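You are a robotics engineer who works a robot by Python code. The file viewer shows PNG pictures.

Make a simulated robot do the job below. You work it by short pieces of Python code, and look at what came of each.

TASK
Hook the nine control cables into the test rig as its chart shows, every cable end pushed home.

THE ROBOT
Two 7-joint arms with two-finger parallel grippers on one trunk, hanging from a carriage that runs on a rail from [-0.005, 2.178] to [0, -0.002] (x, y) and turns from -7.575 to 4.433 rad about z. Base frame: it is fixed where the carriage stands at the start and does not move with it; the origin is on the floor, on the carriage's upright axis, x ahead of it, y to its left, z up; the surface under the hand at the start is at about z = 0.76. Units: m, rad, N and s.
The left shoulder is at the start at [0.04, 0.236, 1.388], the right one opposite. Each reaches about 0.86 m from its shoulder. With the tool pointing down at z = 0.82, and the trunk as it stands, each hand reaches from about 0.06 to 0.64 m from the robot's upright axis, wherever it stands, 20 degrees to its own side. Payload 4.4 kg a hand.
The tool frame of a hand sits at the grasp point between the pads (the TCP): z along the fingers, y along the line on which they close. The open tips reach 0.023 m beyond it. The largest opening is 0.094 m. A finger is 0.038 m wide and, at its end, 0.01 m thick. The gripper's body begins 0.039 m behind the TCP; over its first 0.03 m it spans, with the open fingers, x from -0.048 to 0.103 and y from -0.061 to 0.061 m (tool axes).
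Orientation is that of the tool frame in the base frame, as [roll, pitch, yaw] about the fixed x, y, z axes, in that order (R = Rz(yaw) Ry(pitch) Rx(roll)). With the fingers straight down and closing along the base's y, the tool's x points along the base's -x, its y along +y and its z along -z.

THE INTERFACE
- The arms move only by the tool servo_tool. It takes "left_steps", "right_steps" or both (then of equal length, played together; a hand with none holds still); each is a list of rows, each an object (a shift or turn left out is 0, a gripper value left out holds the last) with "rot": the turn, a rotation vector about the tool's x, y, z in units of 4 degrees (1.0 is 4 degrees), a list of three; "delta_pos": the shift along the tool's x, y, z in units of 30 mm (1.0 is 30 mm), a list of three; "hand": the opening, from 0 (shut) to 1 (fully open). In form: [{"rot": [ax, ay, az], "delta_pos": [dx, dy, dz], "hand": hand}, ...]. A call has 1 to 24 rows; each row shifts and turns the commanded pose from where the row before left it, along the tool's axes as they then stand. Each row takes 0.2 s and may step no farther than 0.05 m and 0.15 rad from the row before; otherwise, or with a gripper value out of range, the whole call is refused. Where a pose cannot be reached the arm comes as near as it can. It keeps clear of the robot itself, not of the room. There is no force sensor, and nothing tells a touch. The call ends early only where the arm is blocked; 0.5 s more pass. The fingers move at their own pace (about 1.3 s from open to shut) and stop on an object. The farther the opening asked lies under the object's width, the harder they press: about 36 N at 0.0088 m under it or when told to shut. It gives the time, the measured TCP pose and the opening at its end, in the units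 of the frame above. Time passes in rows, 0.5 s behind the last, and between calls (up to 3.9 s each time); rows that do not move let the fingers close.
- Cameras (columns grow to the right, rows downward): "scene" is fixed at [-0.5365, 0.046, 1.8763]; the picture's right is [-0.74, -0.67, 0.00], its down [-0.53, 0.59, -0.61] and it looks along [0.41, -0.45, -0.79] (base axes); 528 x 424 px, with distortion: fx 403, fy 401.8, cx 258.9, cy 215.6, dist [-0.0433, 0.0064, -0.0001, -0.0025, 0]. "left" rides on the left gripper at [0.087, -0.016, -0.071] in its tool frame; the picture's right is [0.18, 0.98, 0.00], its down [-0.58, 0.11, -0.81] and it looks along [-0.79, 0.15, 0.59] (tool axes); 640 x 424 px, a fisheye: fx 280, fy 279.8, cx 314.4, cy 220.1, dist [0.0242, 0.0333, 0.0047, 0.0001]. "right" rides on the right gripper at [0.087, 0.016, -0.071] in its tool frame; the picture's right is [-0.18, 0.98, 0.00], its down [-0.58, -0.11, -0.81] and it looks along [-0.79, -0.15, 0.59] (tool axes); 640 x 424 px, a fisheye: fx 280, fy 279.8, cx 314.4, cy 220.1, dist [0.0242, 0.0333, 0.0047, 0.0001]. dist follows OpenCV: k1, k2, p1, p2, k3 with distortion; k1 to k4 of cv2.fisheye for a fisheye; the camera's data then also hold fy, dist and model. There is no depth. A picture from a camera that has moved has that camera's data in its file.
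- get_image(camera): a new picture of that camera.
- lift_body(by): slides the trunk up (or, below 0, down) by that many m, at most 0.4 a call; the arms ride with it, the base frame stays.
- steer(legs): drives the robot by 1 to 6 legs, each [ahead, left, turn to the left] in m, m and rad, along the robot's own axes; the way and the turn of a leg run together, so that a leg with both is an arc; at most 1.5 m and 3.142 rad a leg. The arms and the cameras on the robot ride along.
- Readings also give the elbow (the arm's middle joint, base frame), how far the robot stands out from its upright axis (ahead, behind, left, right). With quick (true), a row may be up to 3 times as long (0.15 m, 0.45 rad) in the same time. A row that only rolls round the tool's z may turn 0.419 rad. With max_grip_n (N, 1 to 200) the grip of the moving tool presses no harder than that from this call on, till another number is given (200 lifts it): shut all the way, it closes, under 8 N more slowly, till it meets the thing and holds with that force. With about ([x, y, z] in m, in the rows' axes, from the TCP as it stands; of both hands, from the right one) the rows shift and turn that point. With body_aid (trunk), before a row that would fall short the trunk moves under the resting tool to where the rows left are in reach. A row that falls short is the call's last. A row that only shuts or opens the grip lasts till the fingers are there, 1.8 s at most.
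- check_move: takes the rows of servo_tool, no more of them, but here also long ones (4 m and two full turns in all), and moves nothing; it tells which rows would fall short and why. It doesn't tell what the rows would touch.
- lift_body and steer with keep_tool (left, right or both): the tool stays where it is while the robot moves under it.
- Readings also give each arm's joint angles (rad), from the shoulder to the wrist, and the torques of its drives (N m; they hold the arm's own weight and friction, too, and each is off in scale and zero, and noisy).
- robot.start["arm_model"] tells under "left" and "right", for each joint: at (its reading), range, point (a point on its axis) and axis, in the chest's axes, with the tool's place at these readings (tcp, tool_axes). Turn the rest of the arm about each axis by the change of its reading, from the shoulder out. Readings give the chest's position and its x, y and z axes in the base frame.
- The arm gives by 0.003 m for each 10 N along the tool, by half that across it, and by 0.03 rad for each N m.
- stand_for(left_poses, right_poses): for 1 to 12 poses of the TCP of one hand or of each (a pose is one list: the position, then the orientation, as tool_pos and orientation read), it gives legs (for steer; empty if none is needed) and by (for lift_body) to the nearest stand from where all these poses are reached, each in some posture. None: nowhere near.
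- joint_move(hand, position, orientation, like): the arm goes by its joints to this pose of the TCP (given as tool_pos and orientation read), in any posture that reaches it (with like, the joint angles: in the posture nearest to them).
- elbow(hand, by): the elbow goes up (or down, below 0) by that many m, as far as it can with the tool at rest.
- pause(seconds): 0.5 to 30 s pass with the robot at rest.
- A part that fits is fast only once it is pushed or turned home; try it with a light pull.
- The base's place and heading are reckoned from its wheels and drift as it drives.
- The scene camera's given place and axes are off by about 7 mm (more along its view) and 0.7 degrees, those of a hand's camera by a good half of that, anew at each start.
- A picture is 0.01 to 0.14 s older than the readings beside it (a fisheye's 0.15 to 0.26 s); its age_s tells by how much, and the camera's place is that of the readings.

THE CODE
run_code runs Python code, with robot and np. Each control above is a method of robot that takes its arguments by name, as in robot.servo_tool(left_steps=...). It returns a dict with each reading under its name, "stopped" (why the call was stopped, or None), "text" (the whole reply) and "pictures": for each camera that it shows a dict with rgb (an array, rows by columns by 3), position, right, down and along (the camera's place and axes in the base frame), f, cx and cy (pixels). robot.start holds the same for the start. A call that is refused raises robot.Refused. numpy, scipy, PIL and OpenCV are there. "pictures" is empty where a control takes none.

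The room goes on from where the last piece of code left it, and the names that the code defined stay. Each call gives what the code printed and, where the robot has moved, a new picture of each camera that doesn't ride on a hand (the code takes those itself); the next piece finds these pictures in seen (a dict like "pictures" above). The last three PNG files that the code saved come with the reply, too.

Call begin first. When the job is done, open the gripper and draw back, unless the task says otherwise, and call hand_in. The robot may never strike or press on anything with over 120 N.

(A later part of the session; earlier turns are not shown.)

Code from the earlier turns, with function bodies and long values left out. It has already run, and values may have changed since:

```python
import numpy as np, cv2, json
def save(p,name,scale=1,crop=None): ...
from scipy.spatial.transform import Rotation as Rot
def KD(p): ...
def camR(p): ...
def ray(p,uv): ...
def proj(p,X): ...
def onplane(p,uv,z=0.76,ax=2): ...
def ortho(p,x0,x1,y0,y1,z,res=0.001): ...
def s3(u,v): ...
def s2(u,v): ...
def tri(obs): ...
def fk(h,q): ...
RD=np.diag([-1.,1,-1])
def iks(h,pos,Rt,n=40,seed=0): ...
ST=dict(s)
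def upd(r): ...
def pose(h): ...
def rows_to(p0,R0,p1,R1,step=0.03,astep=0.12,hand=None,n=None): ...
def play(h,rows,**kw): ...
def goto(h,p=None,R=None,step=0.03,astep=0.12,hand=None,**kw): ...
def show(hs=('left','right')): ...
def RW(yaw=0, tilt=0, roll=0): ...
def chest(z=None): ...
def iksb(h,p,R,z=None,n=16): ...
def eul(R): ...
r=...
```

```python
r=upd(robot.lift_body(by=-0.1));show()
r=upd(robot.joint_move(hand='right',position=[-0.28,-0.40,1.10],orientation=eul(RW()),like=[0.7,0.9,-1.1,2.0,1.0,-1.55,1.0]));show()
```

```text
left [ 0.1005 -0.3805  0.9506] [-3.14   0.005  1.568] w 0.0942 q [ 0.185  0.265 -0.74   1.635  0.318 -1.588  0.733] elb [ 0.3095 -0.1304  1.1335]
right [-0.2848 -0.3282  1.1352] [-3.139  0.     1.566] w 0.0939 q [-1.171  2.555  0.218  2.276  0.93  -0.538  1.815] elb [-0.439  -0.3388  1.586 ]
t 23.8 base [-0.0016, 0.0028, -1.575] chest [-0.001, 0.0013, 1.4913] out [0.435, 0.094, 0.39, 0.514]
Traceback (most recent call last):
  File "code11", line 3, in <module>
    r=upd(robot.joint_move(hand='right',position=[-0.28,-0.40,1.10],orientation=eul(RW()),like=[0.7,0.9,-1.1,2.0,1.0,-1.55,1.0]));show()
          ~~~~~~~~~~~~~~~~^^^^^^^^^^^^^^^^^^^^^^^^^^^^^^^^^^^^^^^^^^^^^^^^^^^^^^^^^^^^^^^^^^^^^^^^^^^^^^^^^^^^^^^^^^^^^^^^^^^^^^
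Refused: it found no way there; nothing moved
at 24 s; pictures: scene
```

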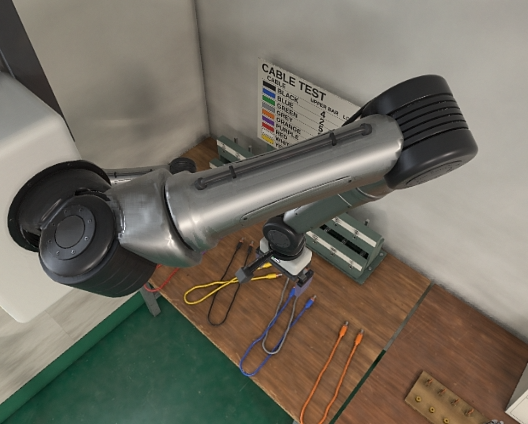

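```python
def fkb(h,q):
    c,A=chest();p,R_,P=fk(h,q);return A@p+c,A@R_,P@A.T+c
qa=np.array(ST['right_joint angles']);qb=np.array([0.7,0.9,-1.1,2.0,1.0,-1.55,1.0])
for t in np.linspace(0,1,7):
    q=qa+(qb-qa)*t;p,R_,P=fkb('right',q);print(np.round(q,2),p,R_[:,2],P[3])
```

```text
[-1.17  2.56  0.22  2.28  0.93 -0.54  1.82] [-0.2873 -0.3276  1.1348] [-0.0016 -0.0001 -1.    ] [-0.439  -0.3387  1.5861]
[-0.86  2.28 -0.    2.23  0.94 -0.71  1.68] [-0.425  -0.3615  1.1871] [-0.2192 -0.1602 -0.9624] [-0.5212 -0.2405  1.6267]
[-0.55  2.   -0.22  2.18  0.95 -0.88  1.54] [-0.5119 -0.3384  1.2026] [-0.3241 -0.1598 -0.9324] [-0.5791 -0.1397  1.6042]
[-0.24  1.73 -0.44  2.14  0.97 -1.04  1.41] [-0.5289 -0.3119  1.1711] [-0.2901 -0.0982 -0.9519] [-0.6078 -0.0731  1.5287]
[ 0.08  1.45 -0.66  2.09  0.98 -1.21  1.27] [-0.4778 -0.3197  1.1232] [-0.1645 -0.0442 -0.9854] [-0.6053 -0.0645  1.4298]
[ 0.39  1.18 -0.88  2.05  0.99 -1.38  1.14] [-0.3785 -0.3628  1.0993] [-0.04   -0.0105 -0.9991] [-0.5724 -0.1167  1.3448]
[ 0.7   0.9  -1.1   2.    1.   -1.55  1.  ] [-0.2599 -0.4164  1.1199] [-0.0059 -0.0065 -1.    ] [-0.5126 -0.2105  1.3057]
at 24 s; pictures: none, as the robot has not moved
```

```python
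for t in (0.34,0.67,1.0):
    q=qa+(qb-qa)*t;p,R_,P=fkb('right',q)
    r=upd(robot.joint_move(hand='right',position=list(map(float,p)),orientation=eul(R_),like=list(map(float,q))));show(['right'])
```

```text
right [-0.5136 -0.3375  1.2015] [-2.911  0.292  1.139] w 0.0939 q [-0.499  1.957 -0.236  2.182  0.963 -0.915  1.501] elb [-0.5824 -0.1266  1.5918]
t 25.9 base [-0.0016, 0.0028, -1.575] chest [0.0001, 0.0016, 1.4885] out [0.435, 0.094, 0.39, 0.665]
right [-0.4747 -0.32    1.1189] [-3.023  0.125  1.03 ] w 0.0939 q [ 0.042  1.442 -0.621  2.094  0.97  -1.223  1.265] elb [-0.6009 -0.0625  1.4236]
t 27.7 base [-0.0016, 0.0028, -1.575] chest [0.0006, 0.0016, 1.4882] out [0.434, 0.094, 0.39, 0.677]
right [-0.2575 -0.4156  1.1179] [-3.134  0.004  1.541] w 0.0939 q [ 0.675  0.888 -1.066  2.     0.991 -1.573  0.993] elb [-0.5073 -0.2084  1.2961]
t 29.7 base [-0.0016, 0.0028, -1.575] chest [0.0004, 0.0016, 1.4885] out [0.472, 0.094, 0.39, 0.587]
at 30 s; pictures: scene
```

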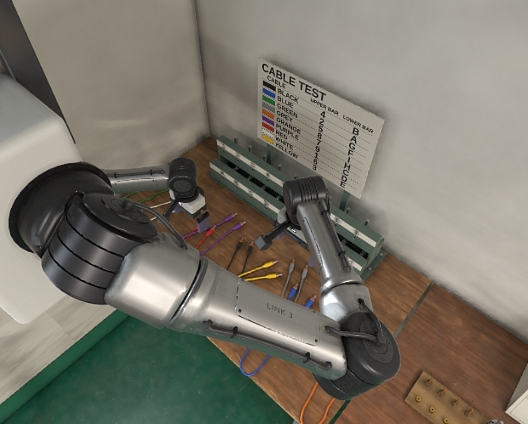

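```python
r=upd(robot.lift_body(by=-0.12,keep_tool='left'));show()
r=goto('right',[-0.16,-0.48,0.95],RW());show()
def pic(c):
    p=robot.get_image(camera=c)['pictures'][c]
    if c!='scene':
        p['tp'],p['tR']=pose(c)
    p['cam']=c
    return p
a=pic('left');b=pic('right');save(a,'l.png',2.5);save(b,'r.png',2.5)
```

```text
left [ 0.1007 -0.3804  0.951 ] [-3.14   0.005  1.568] w 0.0942 q [ 0.244  0.281 -0.686  1.95   0.396 -1.936  0.801] elb [ 0.3204 -0.1526  1.0224]
right [-0.2579 -0.4156  0.997 ] [-3.134  0.004  1.539] w 0.0939 q [ 0.682  0.892 -1.082  1.997  0.991 -1.56   0.998] elb [-0.51   -0.2044  1.181 ]
t 32.0 base [-0.0016, 0.0028, -1.575] chest [-0.0004, 0.002, 1.3704] out [0.472, 0.094, 0.393, 0.588]
left [ 0.1006 -0.3803  0.9505] [-3.14   0.004  1.568] w 0.0942 q [ 0.244  0.281 -0.686  1.948  0.394 -1.936  0.801] elb [ 0.3204 -0.1526  1.0224]
right [-0.1605 -0.4819  0.9494] [3.141 0.005 1.573] w 0.0939 q [ 0.75   0.56  -1.148  1.662  0.894 -1.55   0.949] elb [-0.41   -0.2717  1.1373]
t 33.5 base [-0.0016, 0.0028, -1.575] chest [-0.0005, 0.002, 1.3704] out [0.537, 0.094, 0.393, 0.489]
at 33 s; pictures: scene, l.png, r.png
```

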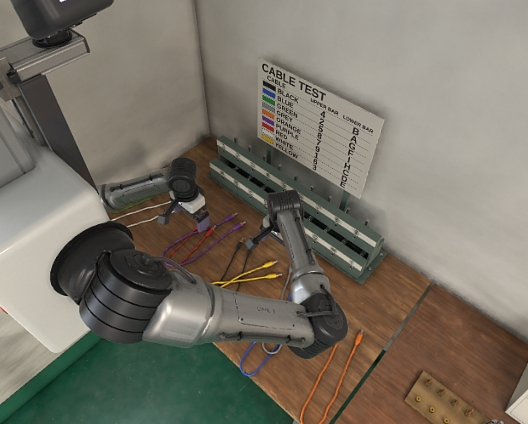

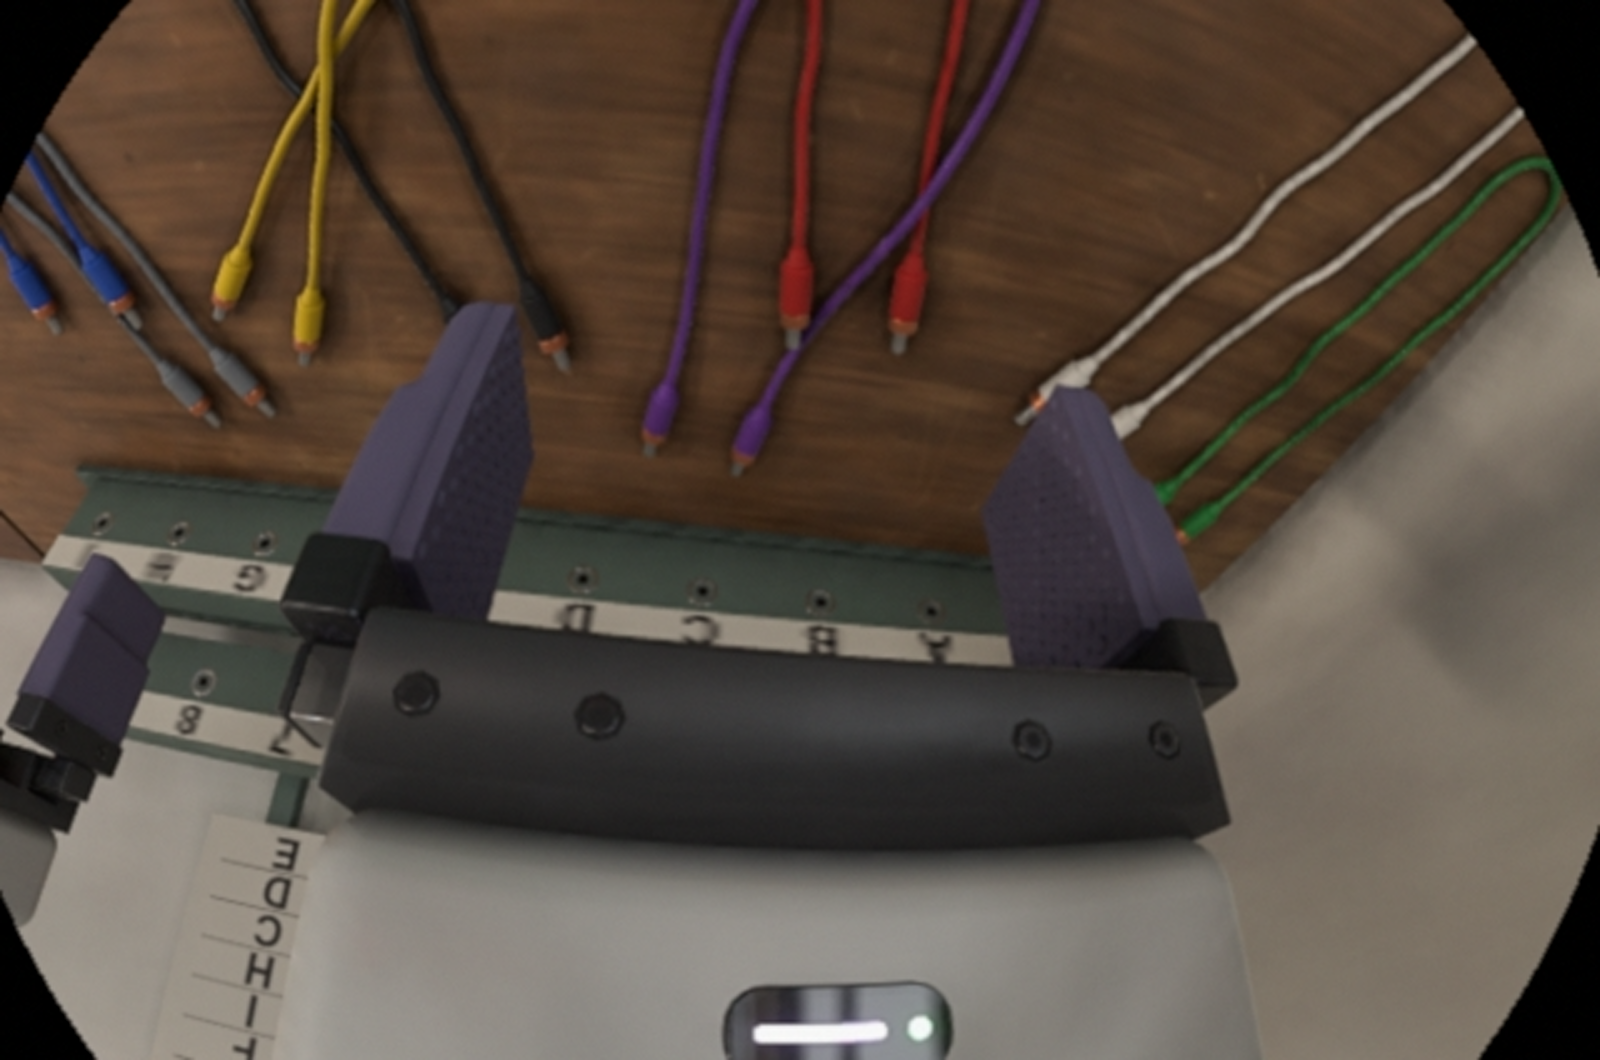

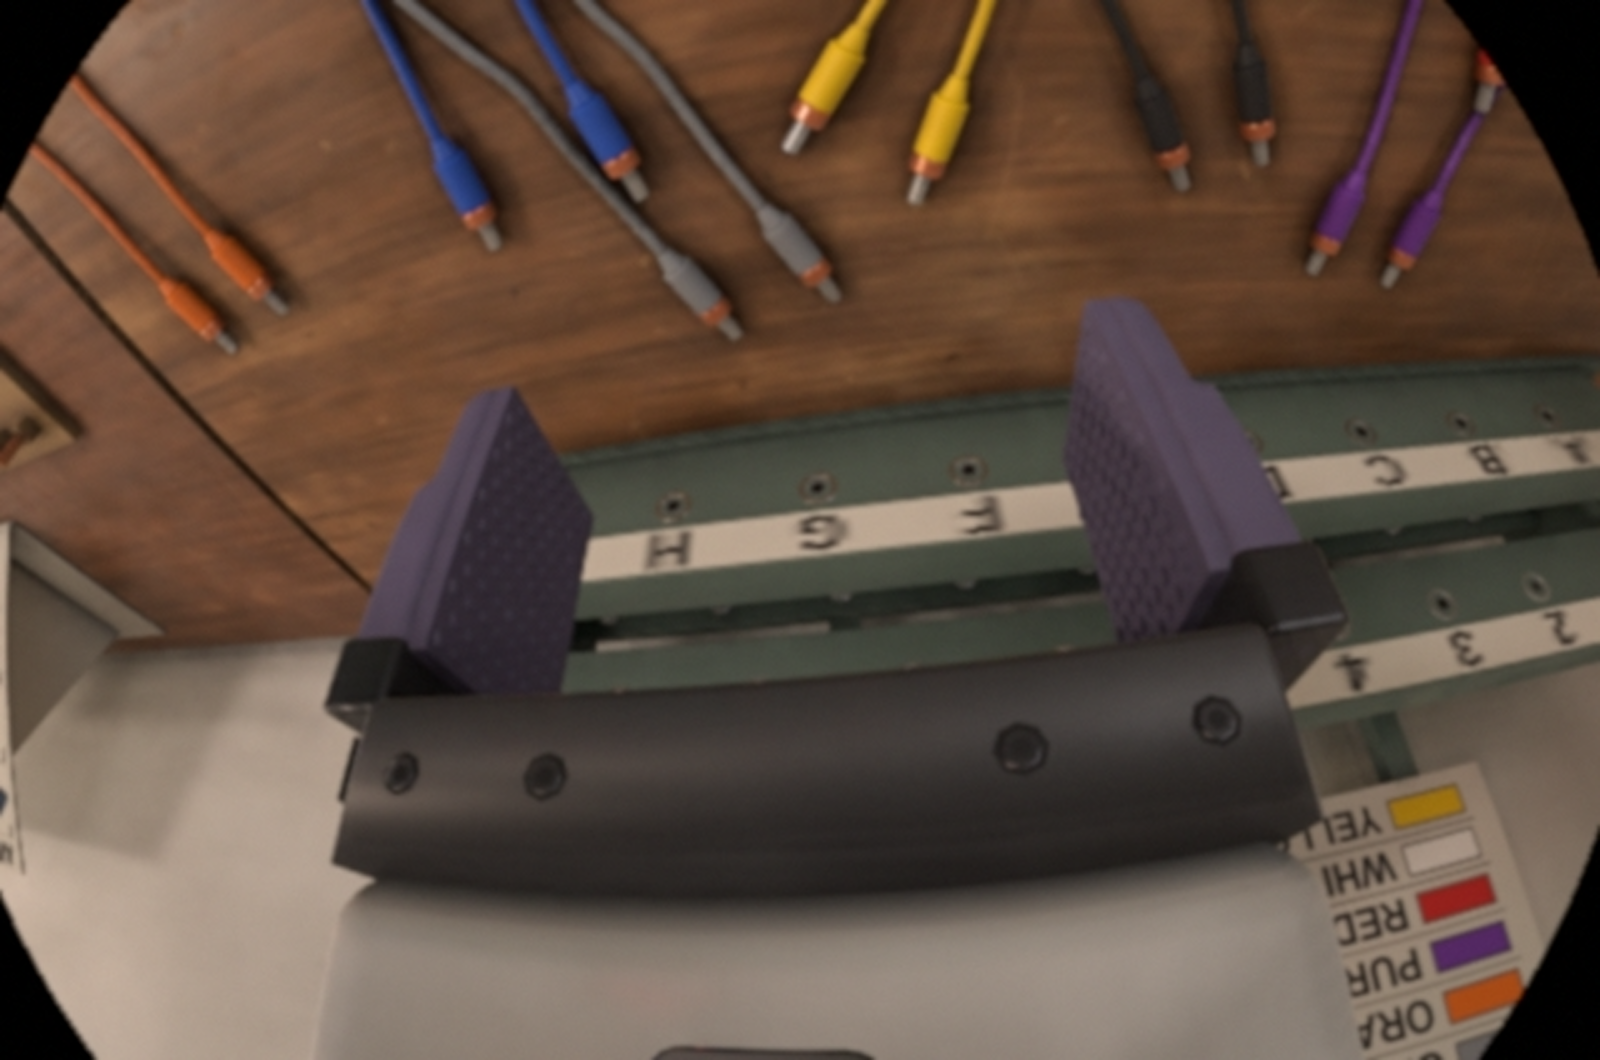

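```python
CAL={'left':[a],'right':[b]}
def flip(p,name,scale=2):
    save(np.ascontiguousarray(p['rgb'][::-1,::-1]),name,scale)
def virt(p,X,fov=0.1,W=900,H=700,up=(0,0,1)):
    # pinhole view centred on X; fov = width in m at X
    d=np.array(X)-p['position'];dist=np.linalg.norm(d);z=d/dist
    x=np.cross(z,up);x/=np.linalg.norm(x);y=np.cross(z,x);f=W*dist/fov
    u,v=np.meshgrid(np.arange(W)-W/2,np.arange(H)-H/2)
    D=u.ravel()[:,None]*x/f+v.ravel()[:,None]*y/f+z
    uv=proj(p,p['position']+D).reshape(H,W,2).astype(np.float32)
    im=cv2.remap(p['rgb'],uv[...,0],uv[...,1],cv2.INTER_CUBIC)
    return {'rgb':im,'position':p['position'],'right':x,'down':y,'along':z,'f':f,'fy':f,'cx':W/2,'cy':H/2,'dist':np.zeros(5),'model':'radial','map':uv}
r=goto('right',[-0.08,-0.52,1.12],RW(0,0.75));show(['right'])
b=pic('right');flip(b,'r.png');save(virt(b,(-0.05,-0.77,1.15),0.6,1200,900),'v.png')
```

```text
right [-0.0797 -0.5198  1.1214] [3.142 0.75  1.57 ] w 0.0939 q [ 0.92   0.487 -1.194  2.037  0.337 -1.63   1.237] elb [-0.3856 -0.3152  1.1699]
t 35.5 base [-0.0016, 0.0028, -1.575] chest [0.0001, 0.0014, 1.3685] out [0.551, 0.094, 0.393, 0.457]
at 36 s; pictures: scene, r.png, v.png
```

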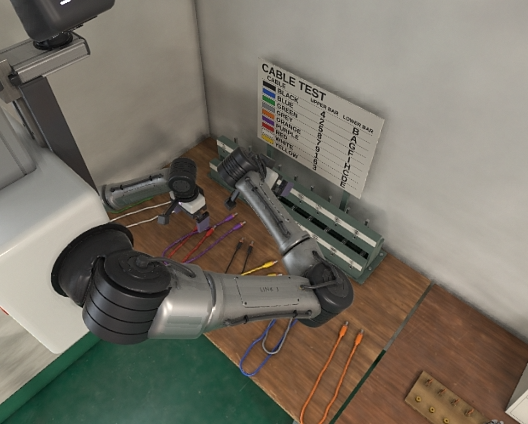

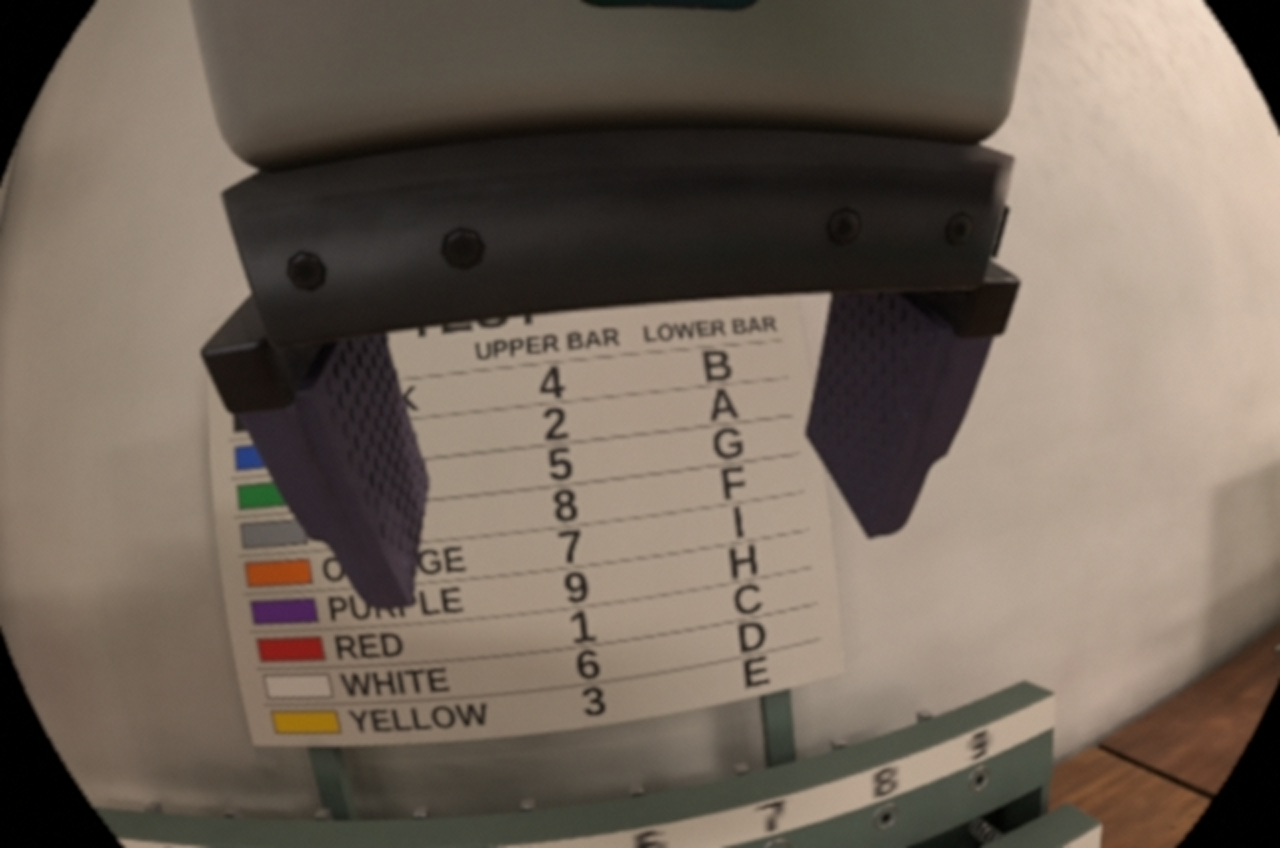

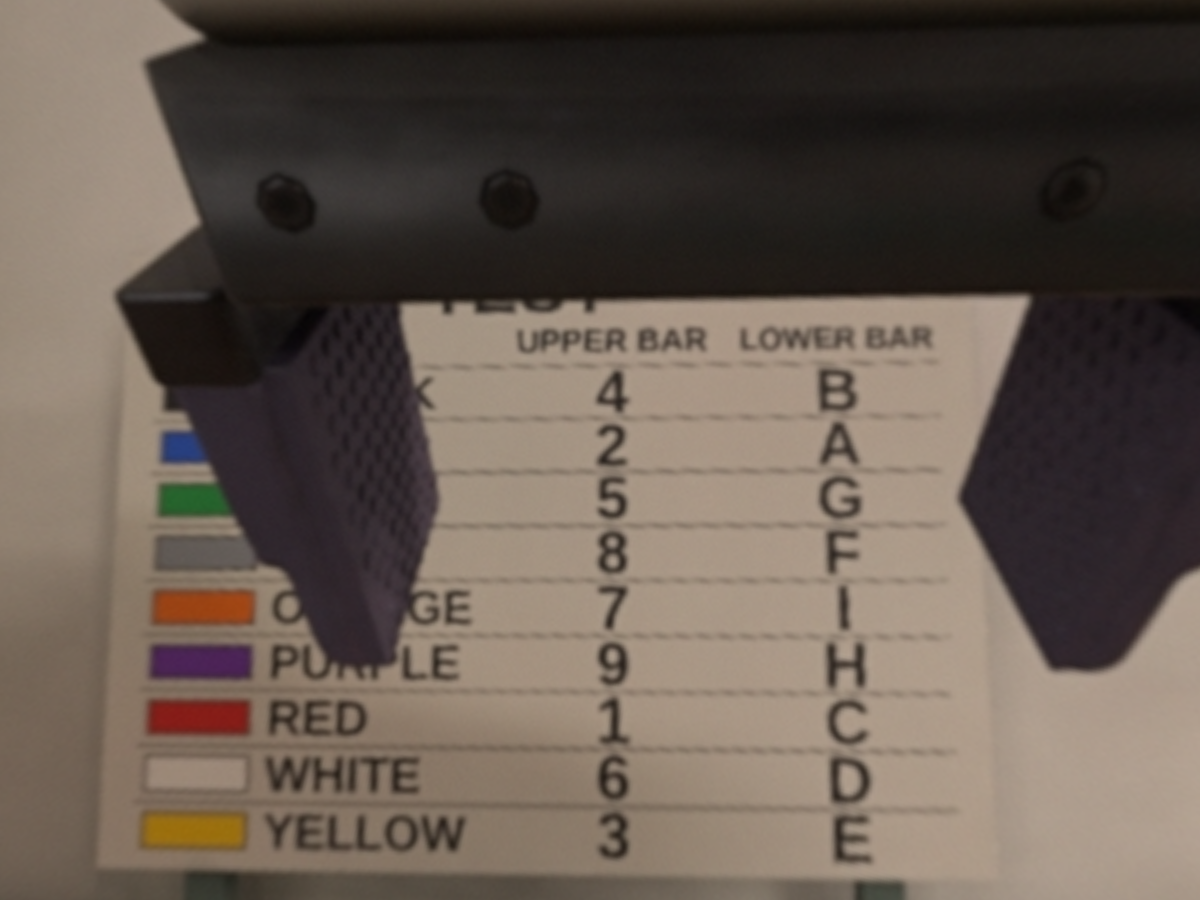

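```python
def settle(t=0.5): return upd(robot.pause(seconds=t))
r=goto('left',[0.22,-0.45,0.97],RW());show(['left'])
r=goto('right',[-0.08,-0.50,0.97],RW(0,0.3));show(['right'])
r=goto('right',[-0.11,-0.54,0.87],RW(0,0.4));settle();show(['right'])
b=pic('right');CAL['right'].append(b);flip(b,'r.png',2.5)
a=pic('left');CAL['left'].append(a);flip(a,'l.png',2.5)
```

```text
left [ 0.2199 -0.4499  0.9678] [ 3.138 -0.003  1.575] w 0.0942 q [ 0.379  0.525 -0.595  1.841  0.661 -1.838  0.682] elb [ 0.405  -0.1887  1.0687]
t 37.1 base [-0.0016, 0.0028, -1.575] chest [0.0, 0.0015, 1.3683] out [0.551, 0.094, 0.488, 0.457]
right [-0.0793 -0.4971  0.9686] [3.138 0.302 1.571] w 0.0939 q [ 0.764  0.429 -1.206  1.728  0.583 -1.508  1.129] elb [-0.3656 -0.2885  1.1215]
t 38.8 base [-0.0016, 0.0028, -1.575] chest [0.0, 0.0015, 1.3684] out [0.532, 0.094, 0.488, 0.438]
right [-0.1117 -0.5424  0.8684] [-3.135  0.4    1.569] w 0.0939 q [ 0.7    0.394 -1.243  1.4    0.449 -1.162  1.045] elb [-0.3512 -0.2763  1.1037]
t 40.6 base [-0.0016, 0.0028, -1.575] chest [0.0, 0.0014, 1.3686] out [0.571, 0.094, 0.488, 0.431]
at 41 s; pictures: scene, r.png, l.png
```

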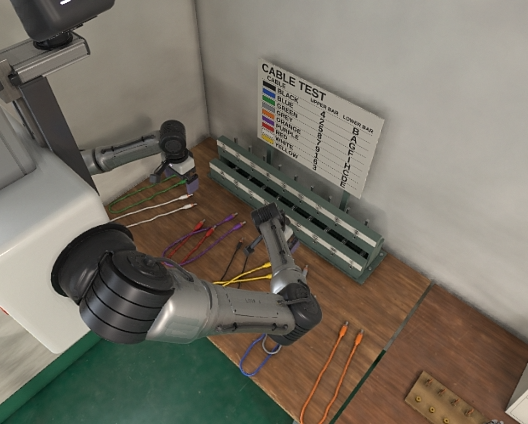

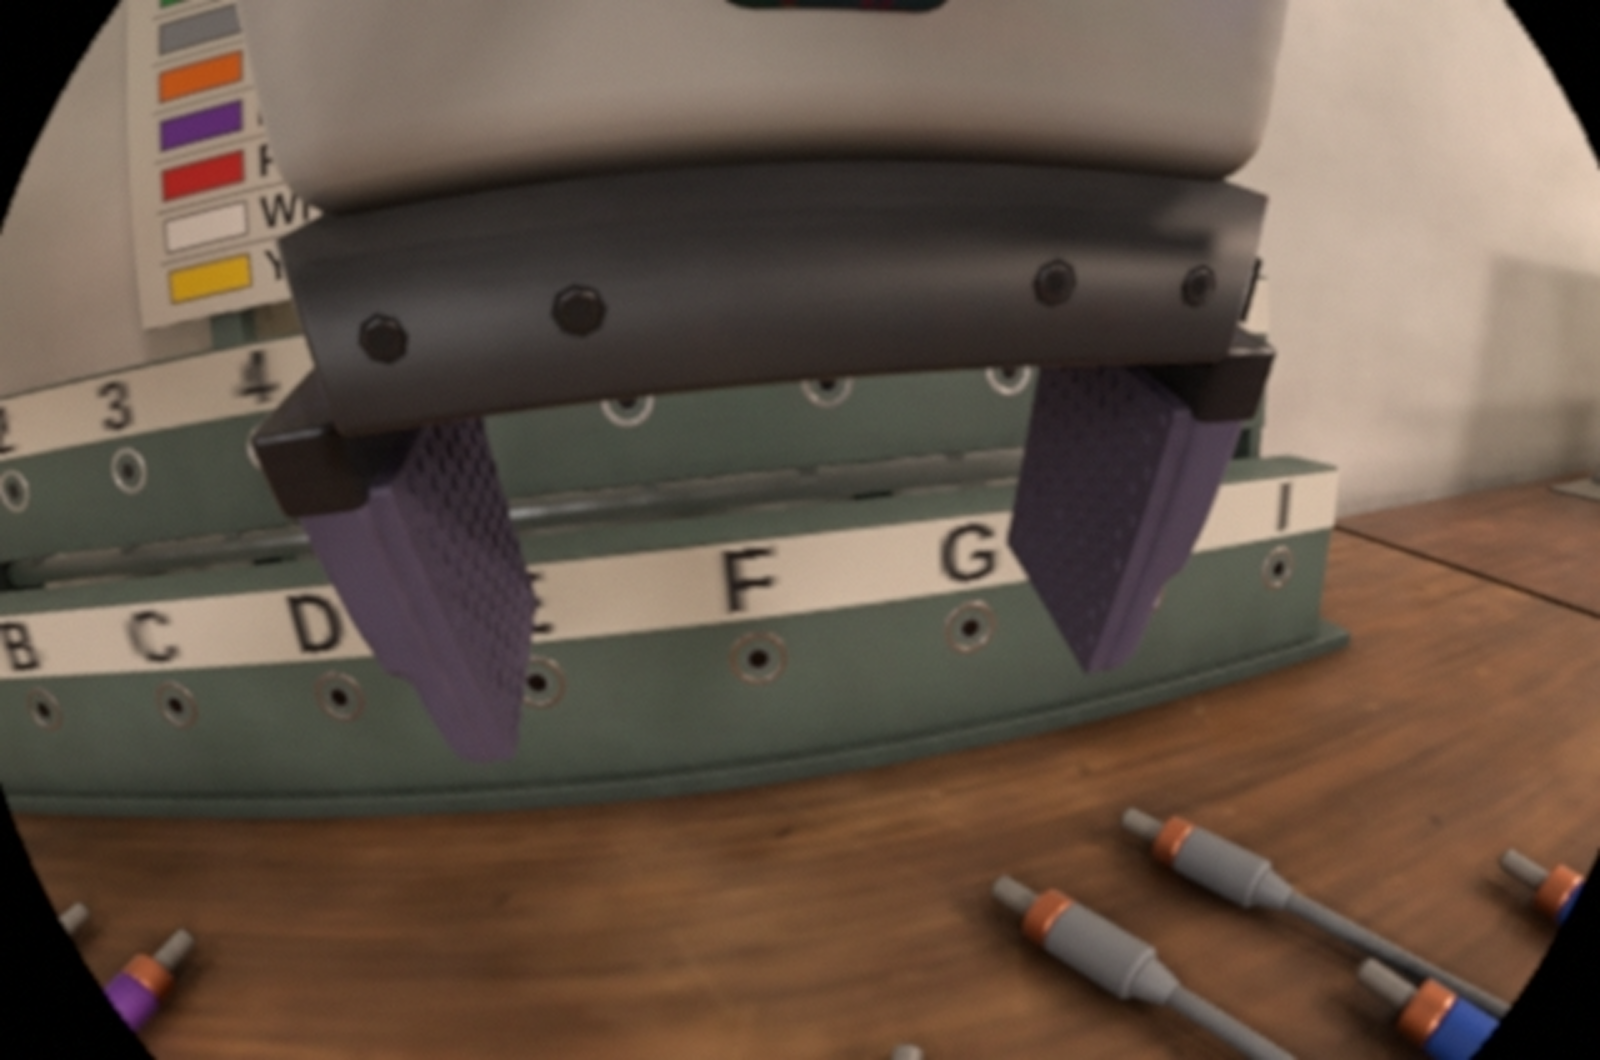

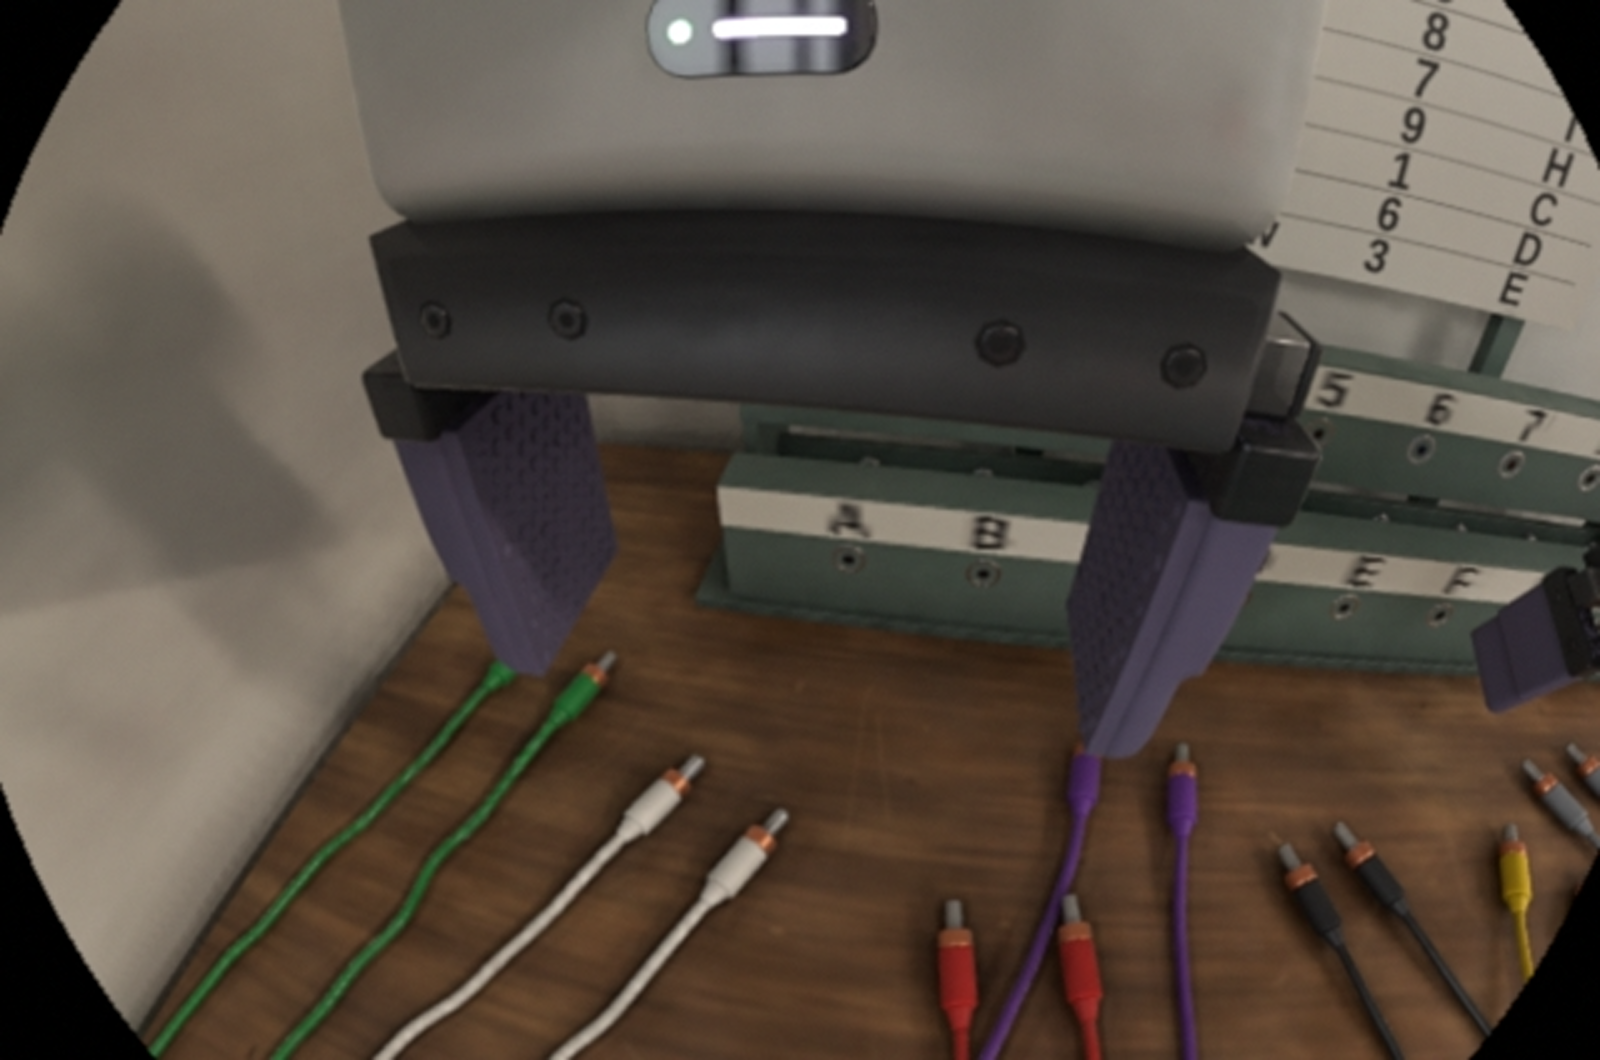

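```python
r=upd(robot.elbow(hand='left',by=-0.03));show(['left'])
for p,R_ in [((-0.25,-0.54,0.86),RW(0,0.0)),((-0.32,-0.52,0.93),RW(0.4,0.35)),((-0.20,-0.55,0.95),RW(-0.3,0.3,0.25)),((-0.18,-0.56,0.84),RW(0,0.1,-0.3)),
             ((-0.04,-0.55,0.84),RW(0,0.0)),((-0.04,-0.56,0.94),RW(0,0.1)),((-0.06,-0.48,0.92),RW(0.45,0.4)),((-0.04,-0.50,0.90),RW(-0.45,0.3)),((-0.12,-0.45,0.90),RW(0,0.4,0.35))]:
    goto('right',p,R_);settle();b=pic('right');CAL['right'].append(b);print(b['tp'],ST['right_elbow'])
def mosaic(ims,cols,name,scale=1):
    ims=[i if isinstance(i,np.ndarray) else i['rgb'][::-1,::-1] for i in ims]
    while len(ims)%cols: ims.append(np.zeros_like(ims[0]))
    save(np.vstack([np.hstack(ims[i:i+cols]) for i in range(0,len(ims),cols)]),name,scale)
mosaic(CAL['right'][2:],3,'m.png')
```

```text
left [ 0.219  -0.448   0.9668] [ 3.14  -0.003  1.575] w 0.0942 q [ 0.295  0.389 -0.417  1.843  0.503 -1.934  0.529] elb [ 0.3632 -0.1704  1.0414]
t 41.4 base [-0.0016, 0.0028, -1.575] chest [-0.0001, 0.0015, 1.3684] out [0.57, 0.094, 0.441, 0.432]
[-0.2474 -0.5396  0.8613] [-0.4033, -0.2789, 1.1393]
[-0.3208 -0.5215  0.9312] [-0.5119, -0.2109, 1.1833]
[-0.2006 -0.5478  0.95  ] [-0.3878, -0.2921, 1.1384]
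[-0.1795 -0.5614  0.8374] [-0.366, -0.2707, 1.1054]
[-0.0371 -0.5495  0.8444] [-0.2401, -0.3144, 1.1171]
[-0.0416 -0.5581  0.9387] [-0.2859, -0.3265, 1.1358]
[-0.0619 -0.481   0.9189] [-0.3756, -0.276, 1.1174]
[-0.038  -0.5004  0.9   ] [-0.2855, -0.2739, 1.0815]
[-0.1216 -0.4512  0.9003] [-0.3673, -0.2626, 1.0959]
at 60 s; pictures: scene, m.png
```

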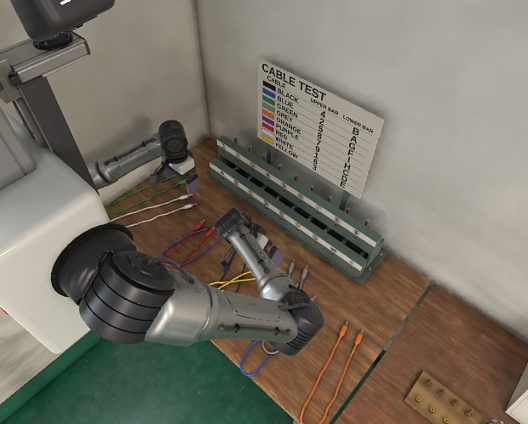

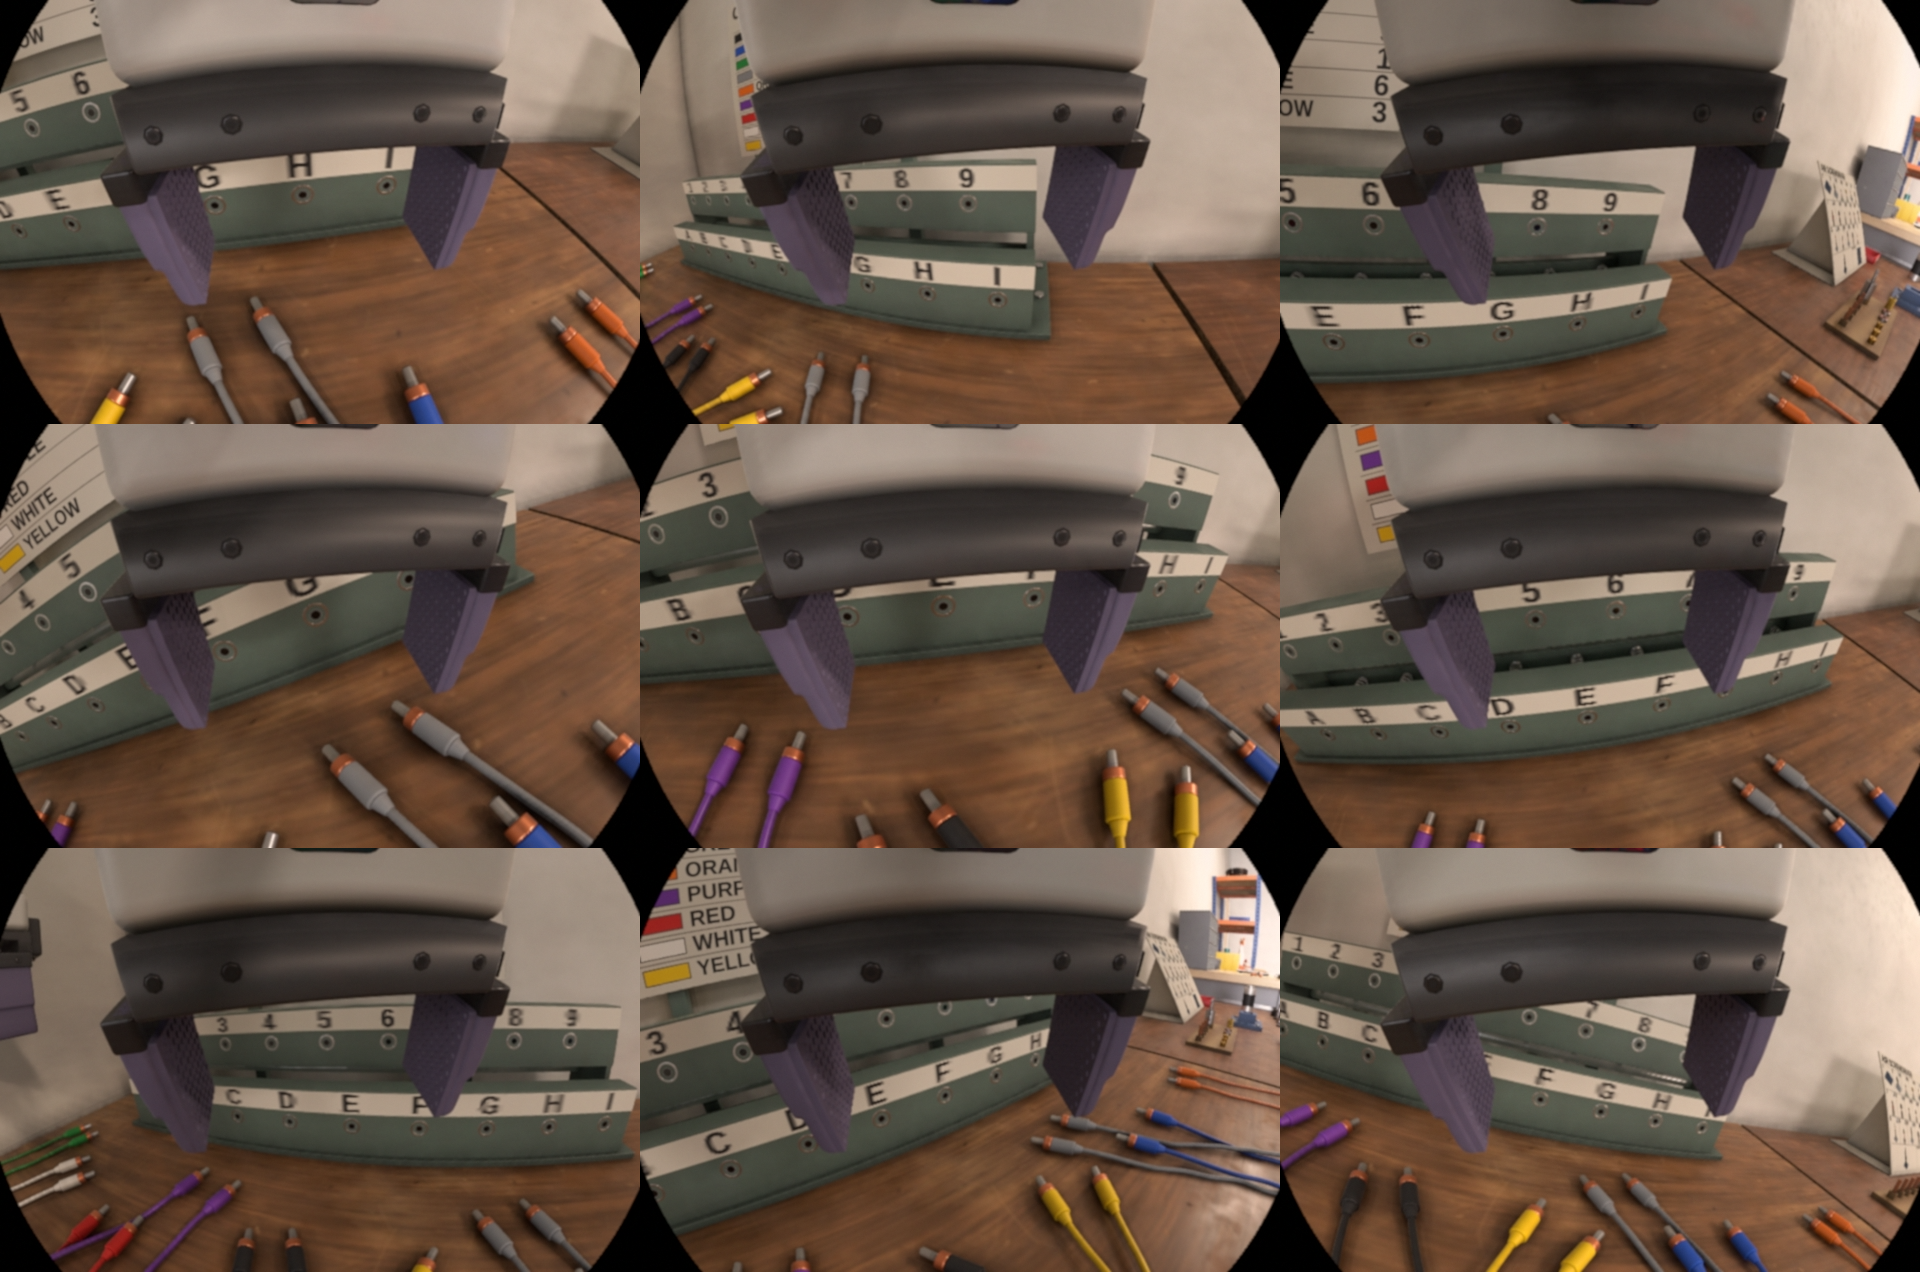

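```python
goto('right',(-0.33,-0.45,0.95),RW());
for p,R_ in [((0.18,-0.55,0.94),RW(0,0.1)),((0.17,-0.55,0.84),RW(0,0.0)),((0.20,-0.50,0.92),RW(-0.4,0.35)),((0.10,-0.55,0.86),RW(0,0.2,0.3)),((0.08,-0.50,0.92),RW(0.4,0.35)),
             ((0.03,-0.56,0.94),RW(0,0.1)),((0.03,-0.55,0.84),RW(0,0.0)),((0.02,-0.46,0.90),RW(0,0.4,-0.3)),((0.0,-0.50,0.92),RW(-0.4,0.35)),((-0.08,-0.53,0.90),RW(0,0.3))]:
    goto('left',p,R_);settle();b=pic('left');CAL['left'].append(b);print(b['tp'],ST['left_elbow'],ST['stands out'][2])
    if ST['stands out'][2]>0.475: upd(robot.elbow(hand='left',by=-0.03))
mosaic(CAL['left'][2:],3,'m.png')
```

```text
[ 0.1816 -0.5533  0.9399] [0.3137, -0.2393, 1.0637] 0.391
[ 0.1681 -0.547   0.8436] [0.2832, -0.2448, 1.0579] 0.36
[ 0.2011 -0.5007  0.9187] [0.3804, -0.1631, 1.045] 0.459
[ 0.099  -0.5506  0.8603] [0.2625, -0.2124, 1.0352] 0.338
[ 0.0794 -0.499   0.9208] [0.2283, -0.1785, 1.0185] 0.305
[ 0.0309 -0.5608  0.94  ] [0.1971, -0.2678, 1.0711] 0.298
[ 0.0315 -0.5512  0.8393] [0.1759, -0.2672, 1.0766] 0.297
[ 0.0185 -0.4589  0.9018] [0.222, -0.1839, 1.0196] 0.307
[ 0.0023 -0.5007  0.9197] [0.2458, -0.2093, 1.0331] 0.318
[-0.0826 -0.5309  0.8985] [0.1347, -0.2393, 1.0667] 0.303
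at 80 s; pictures: scene, m.png
```

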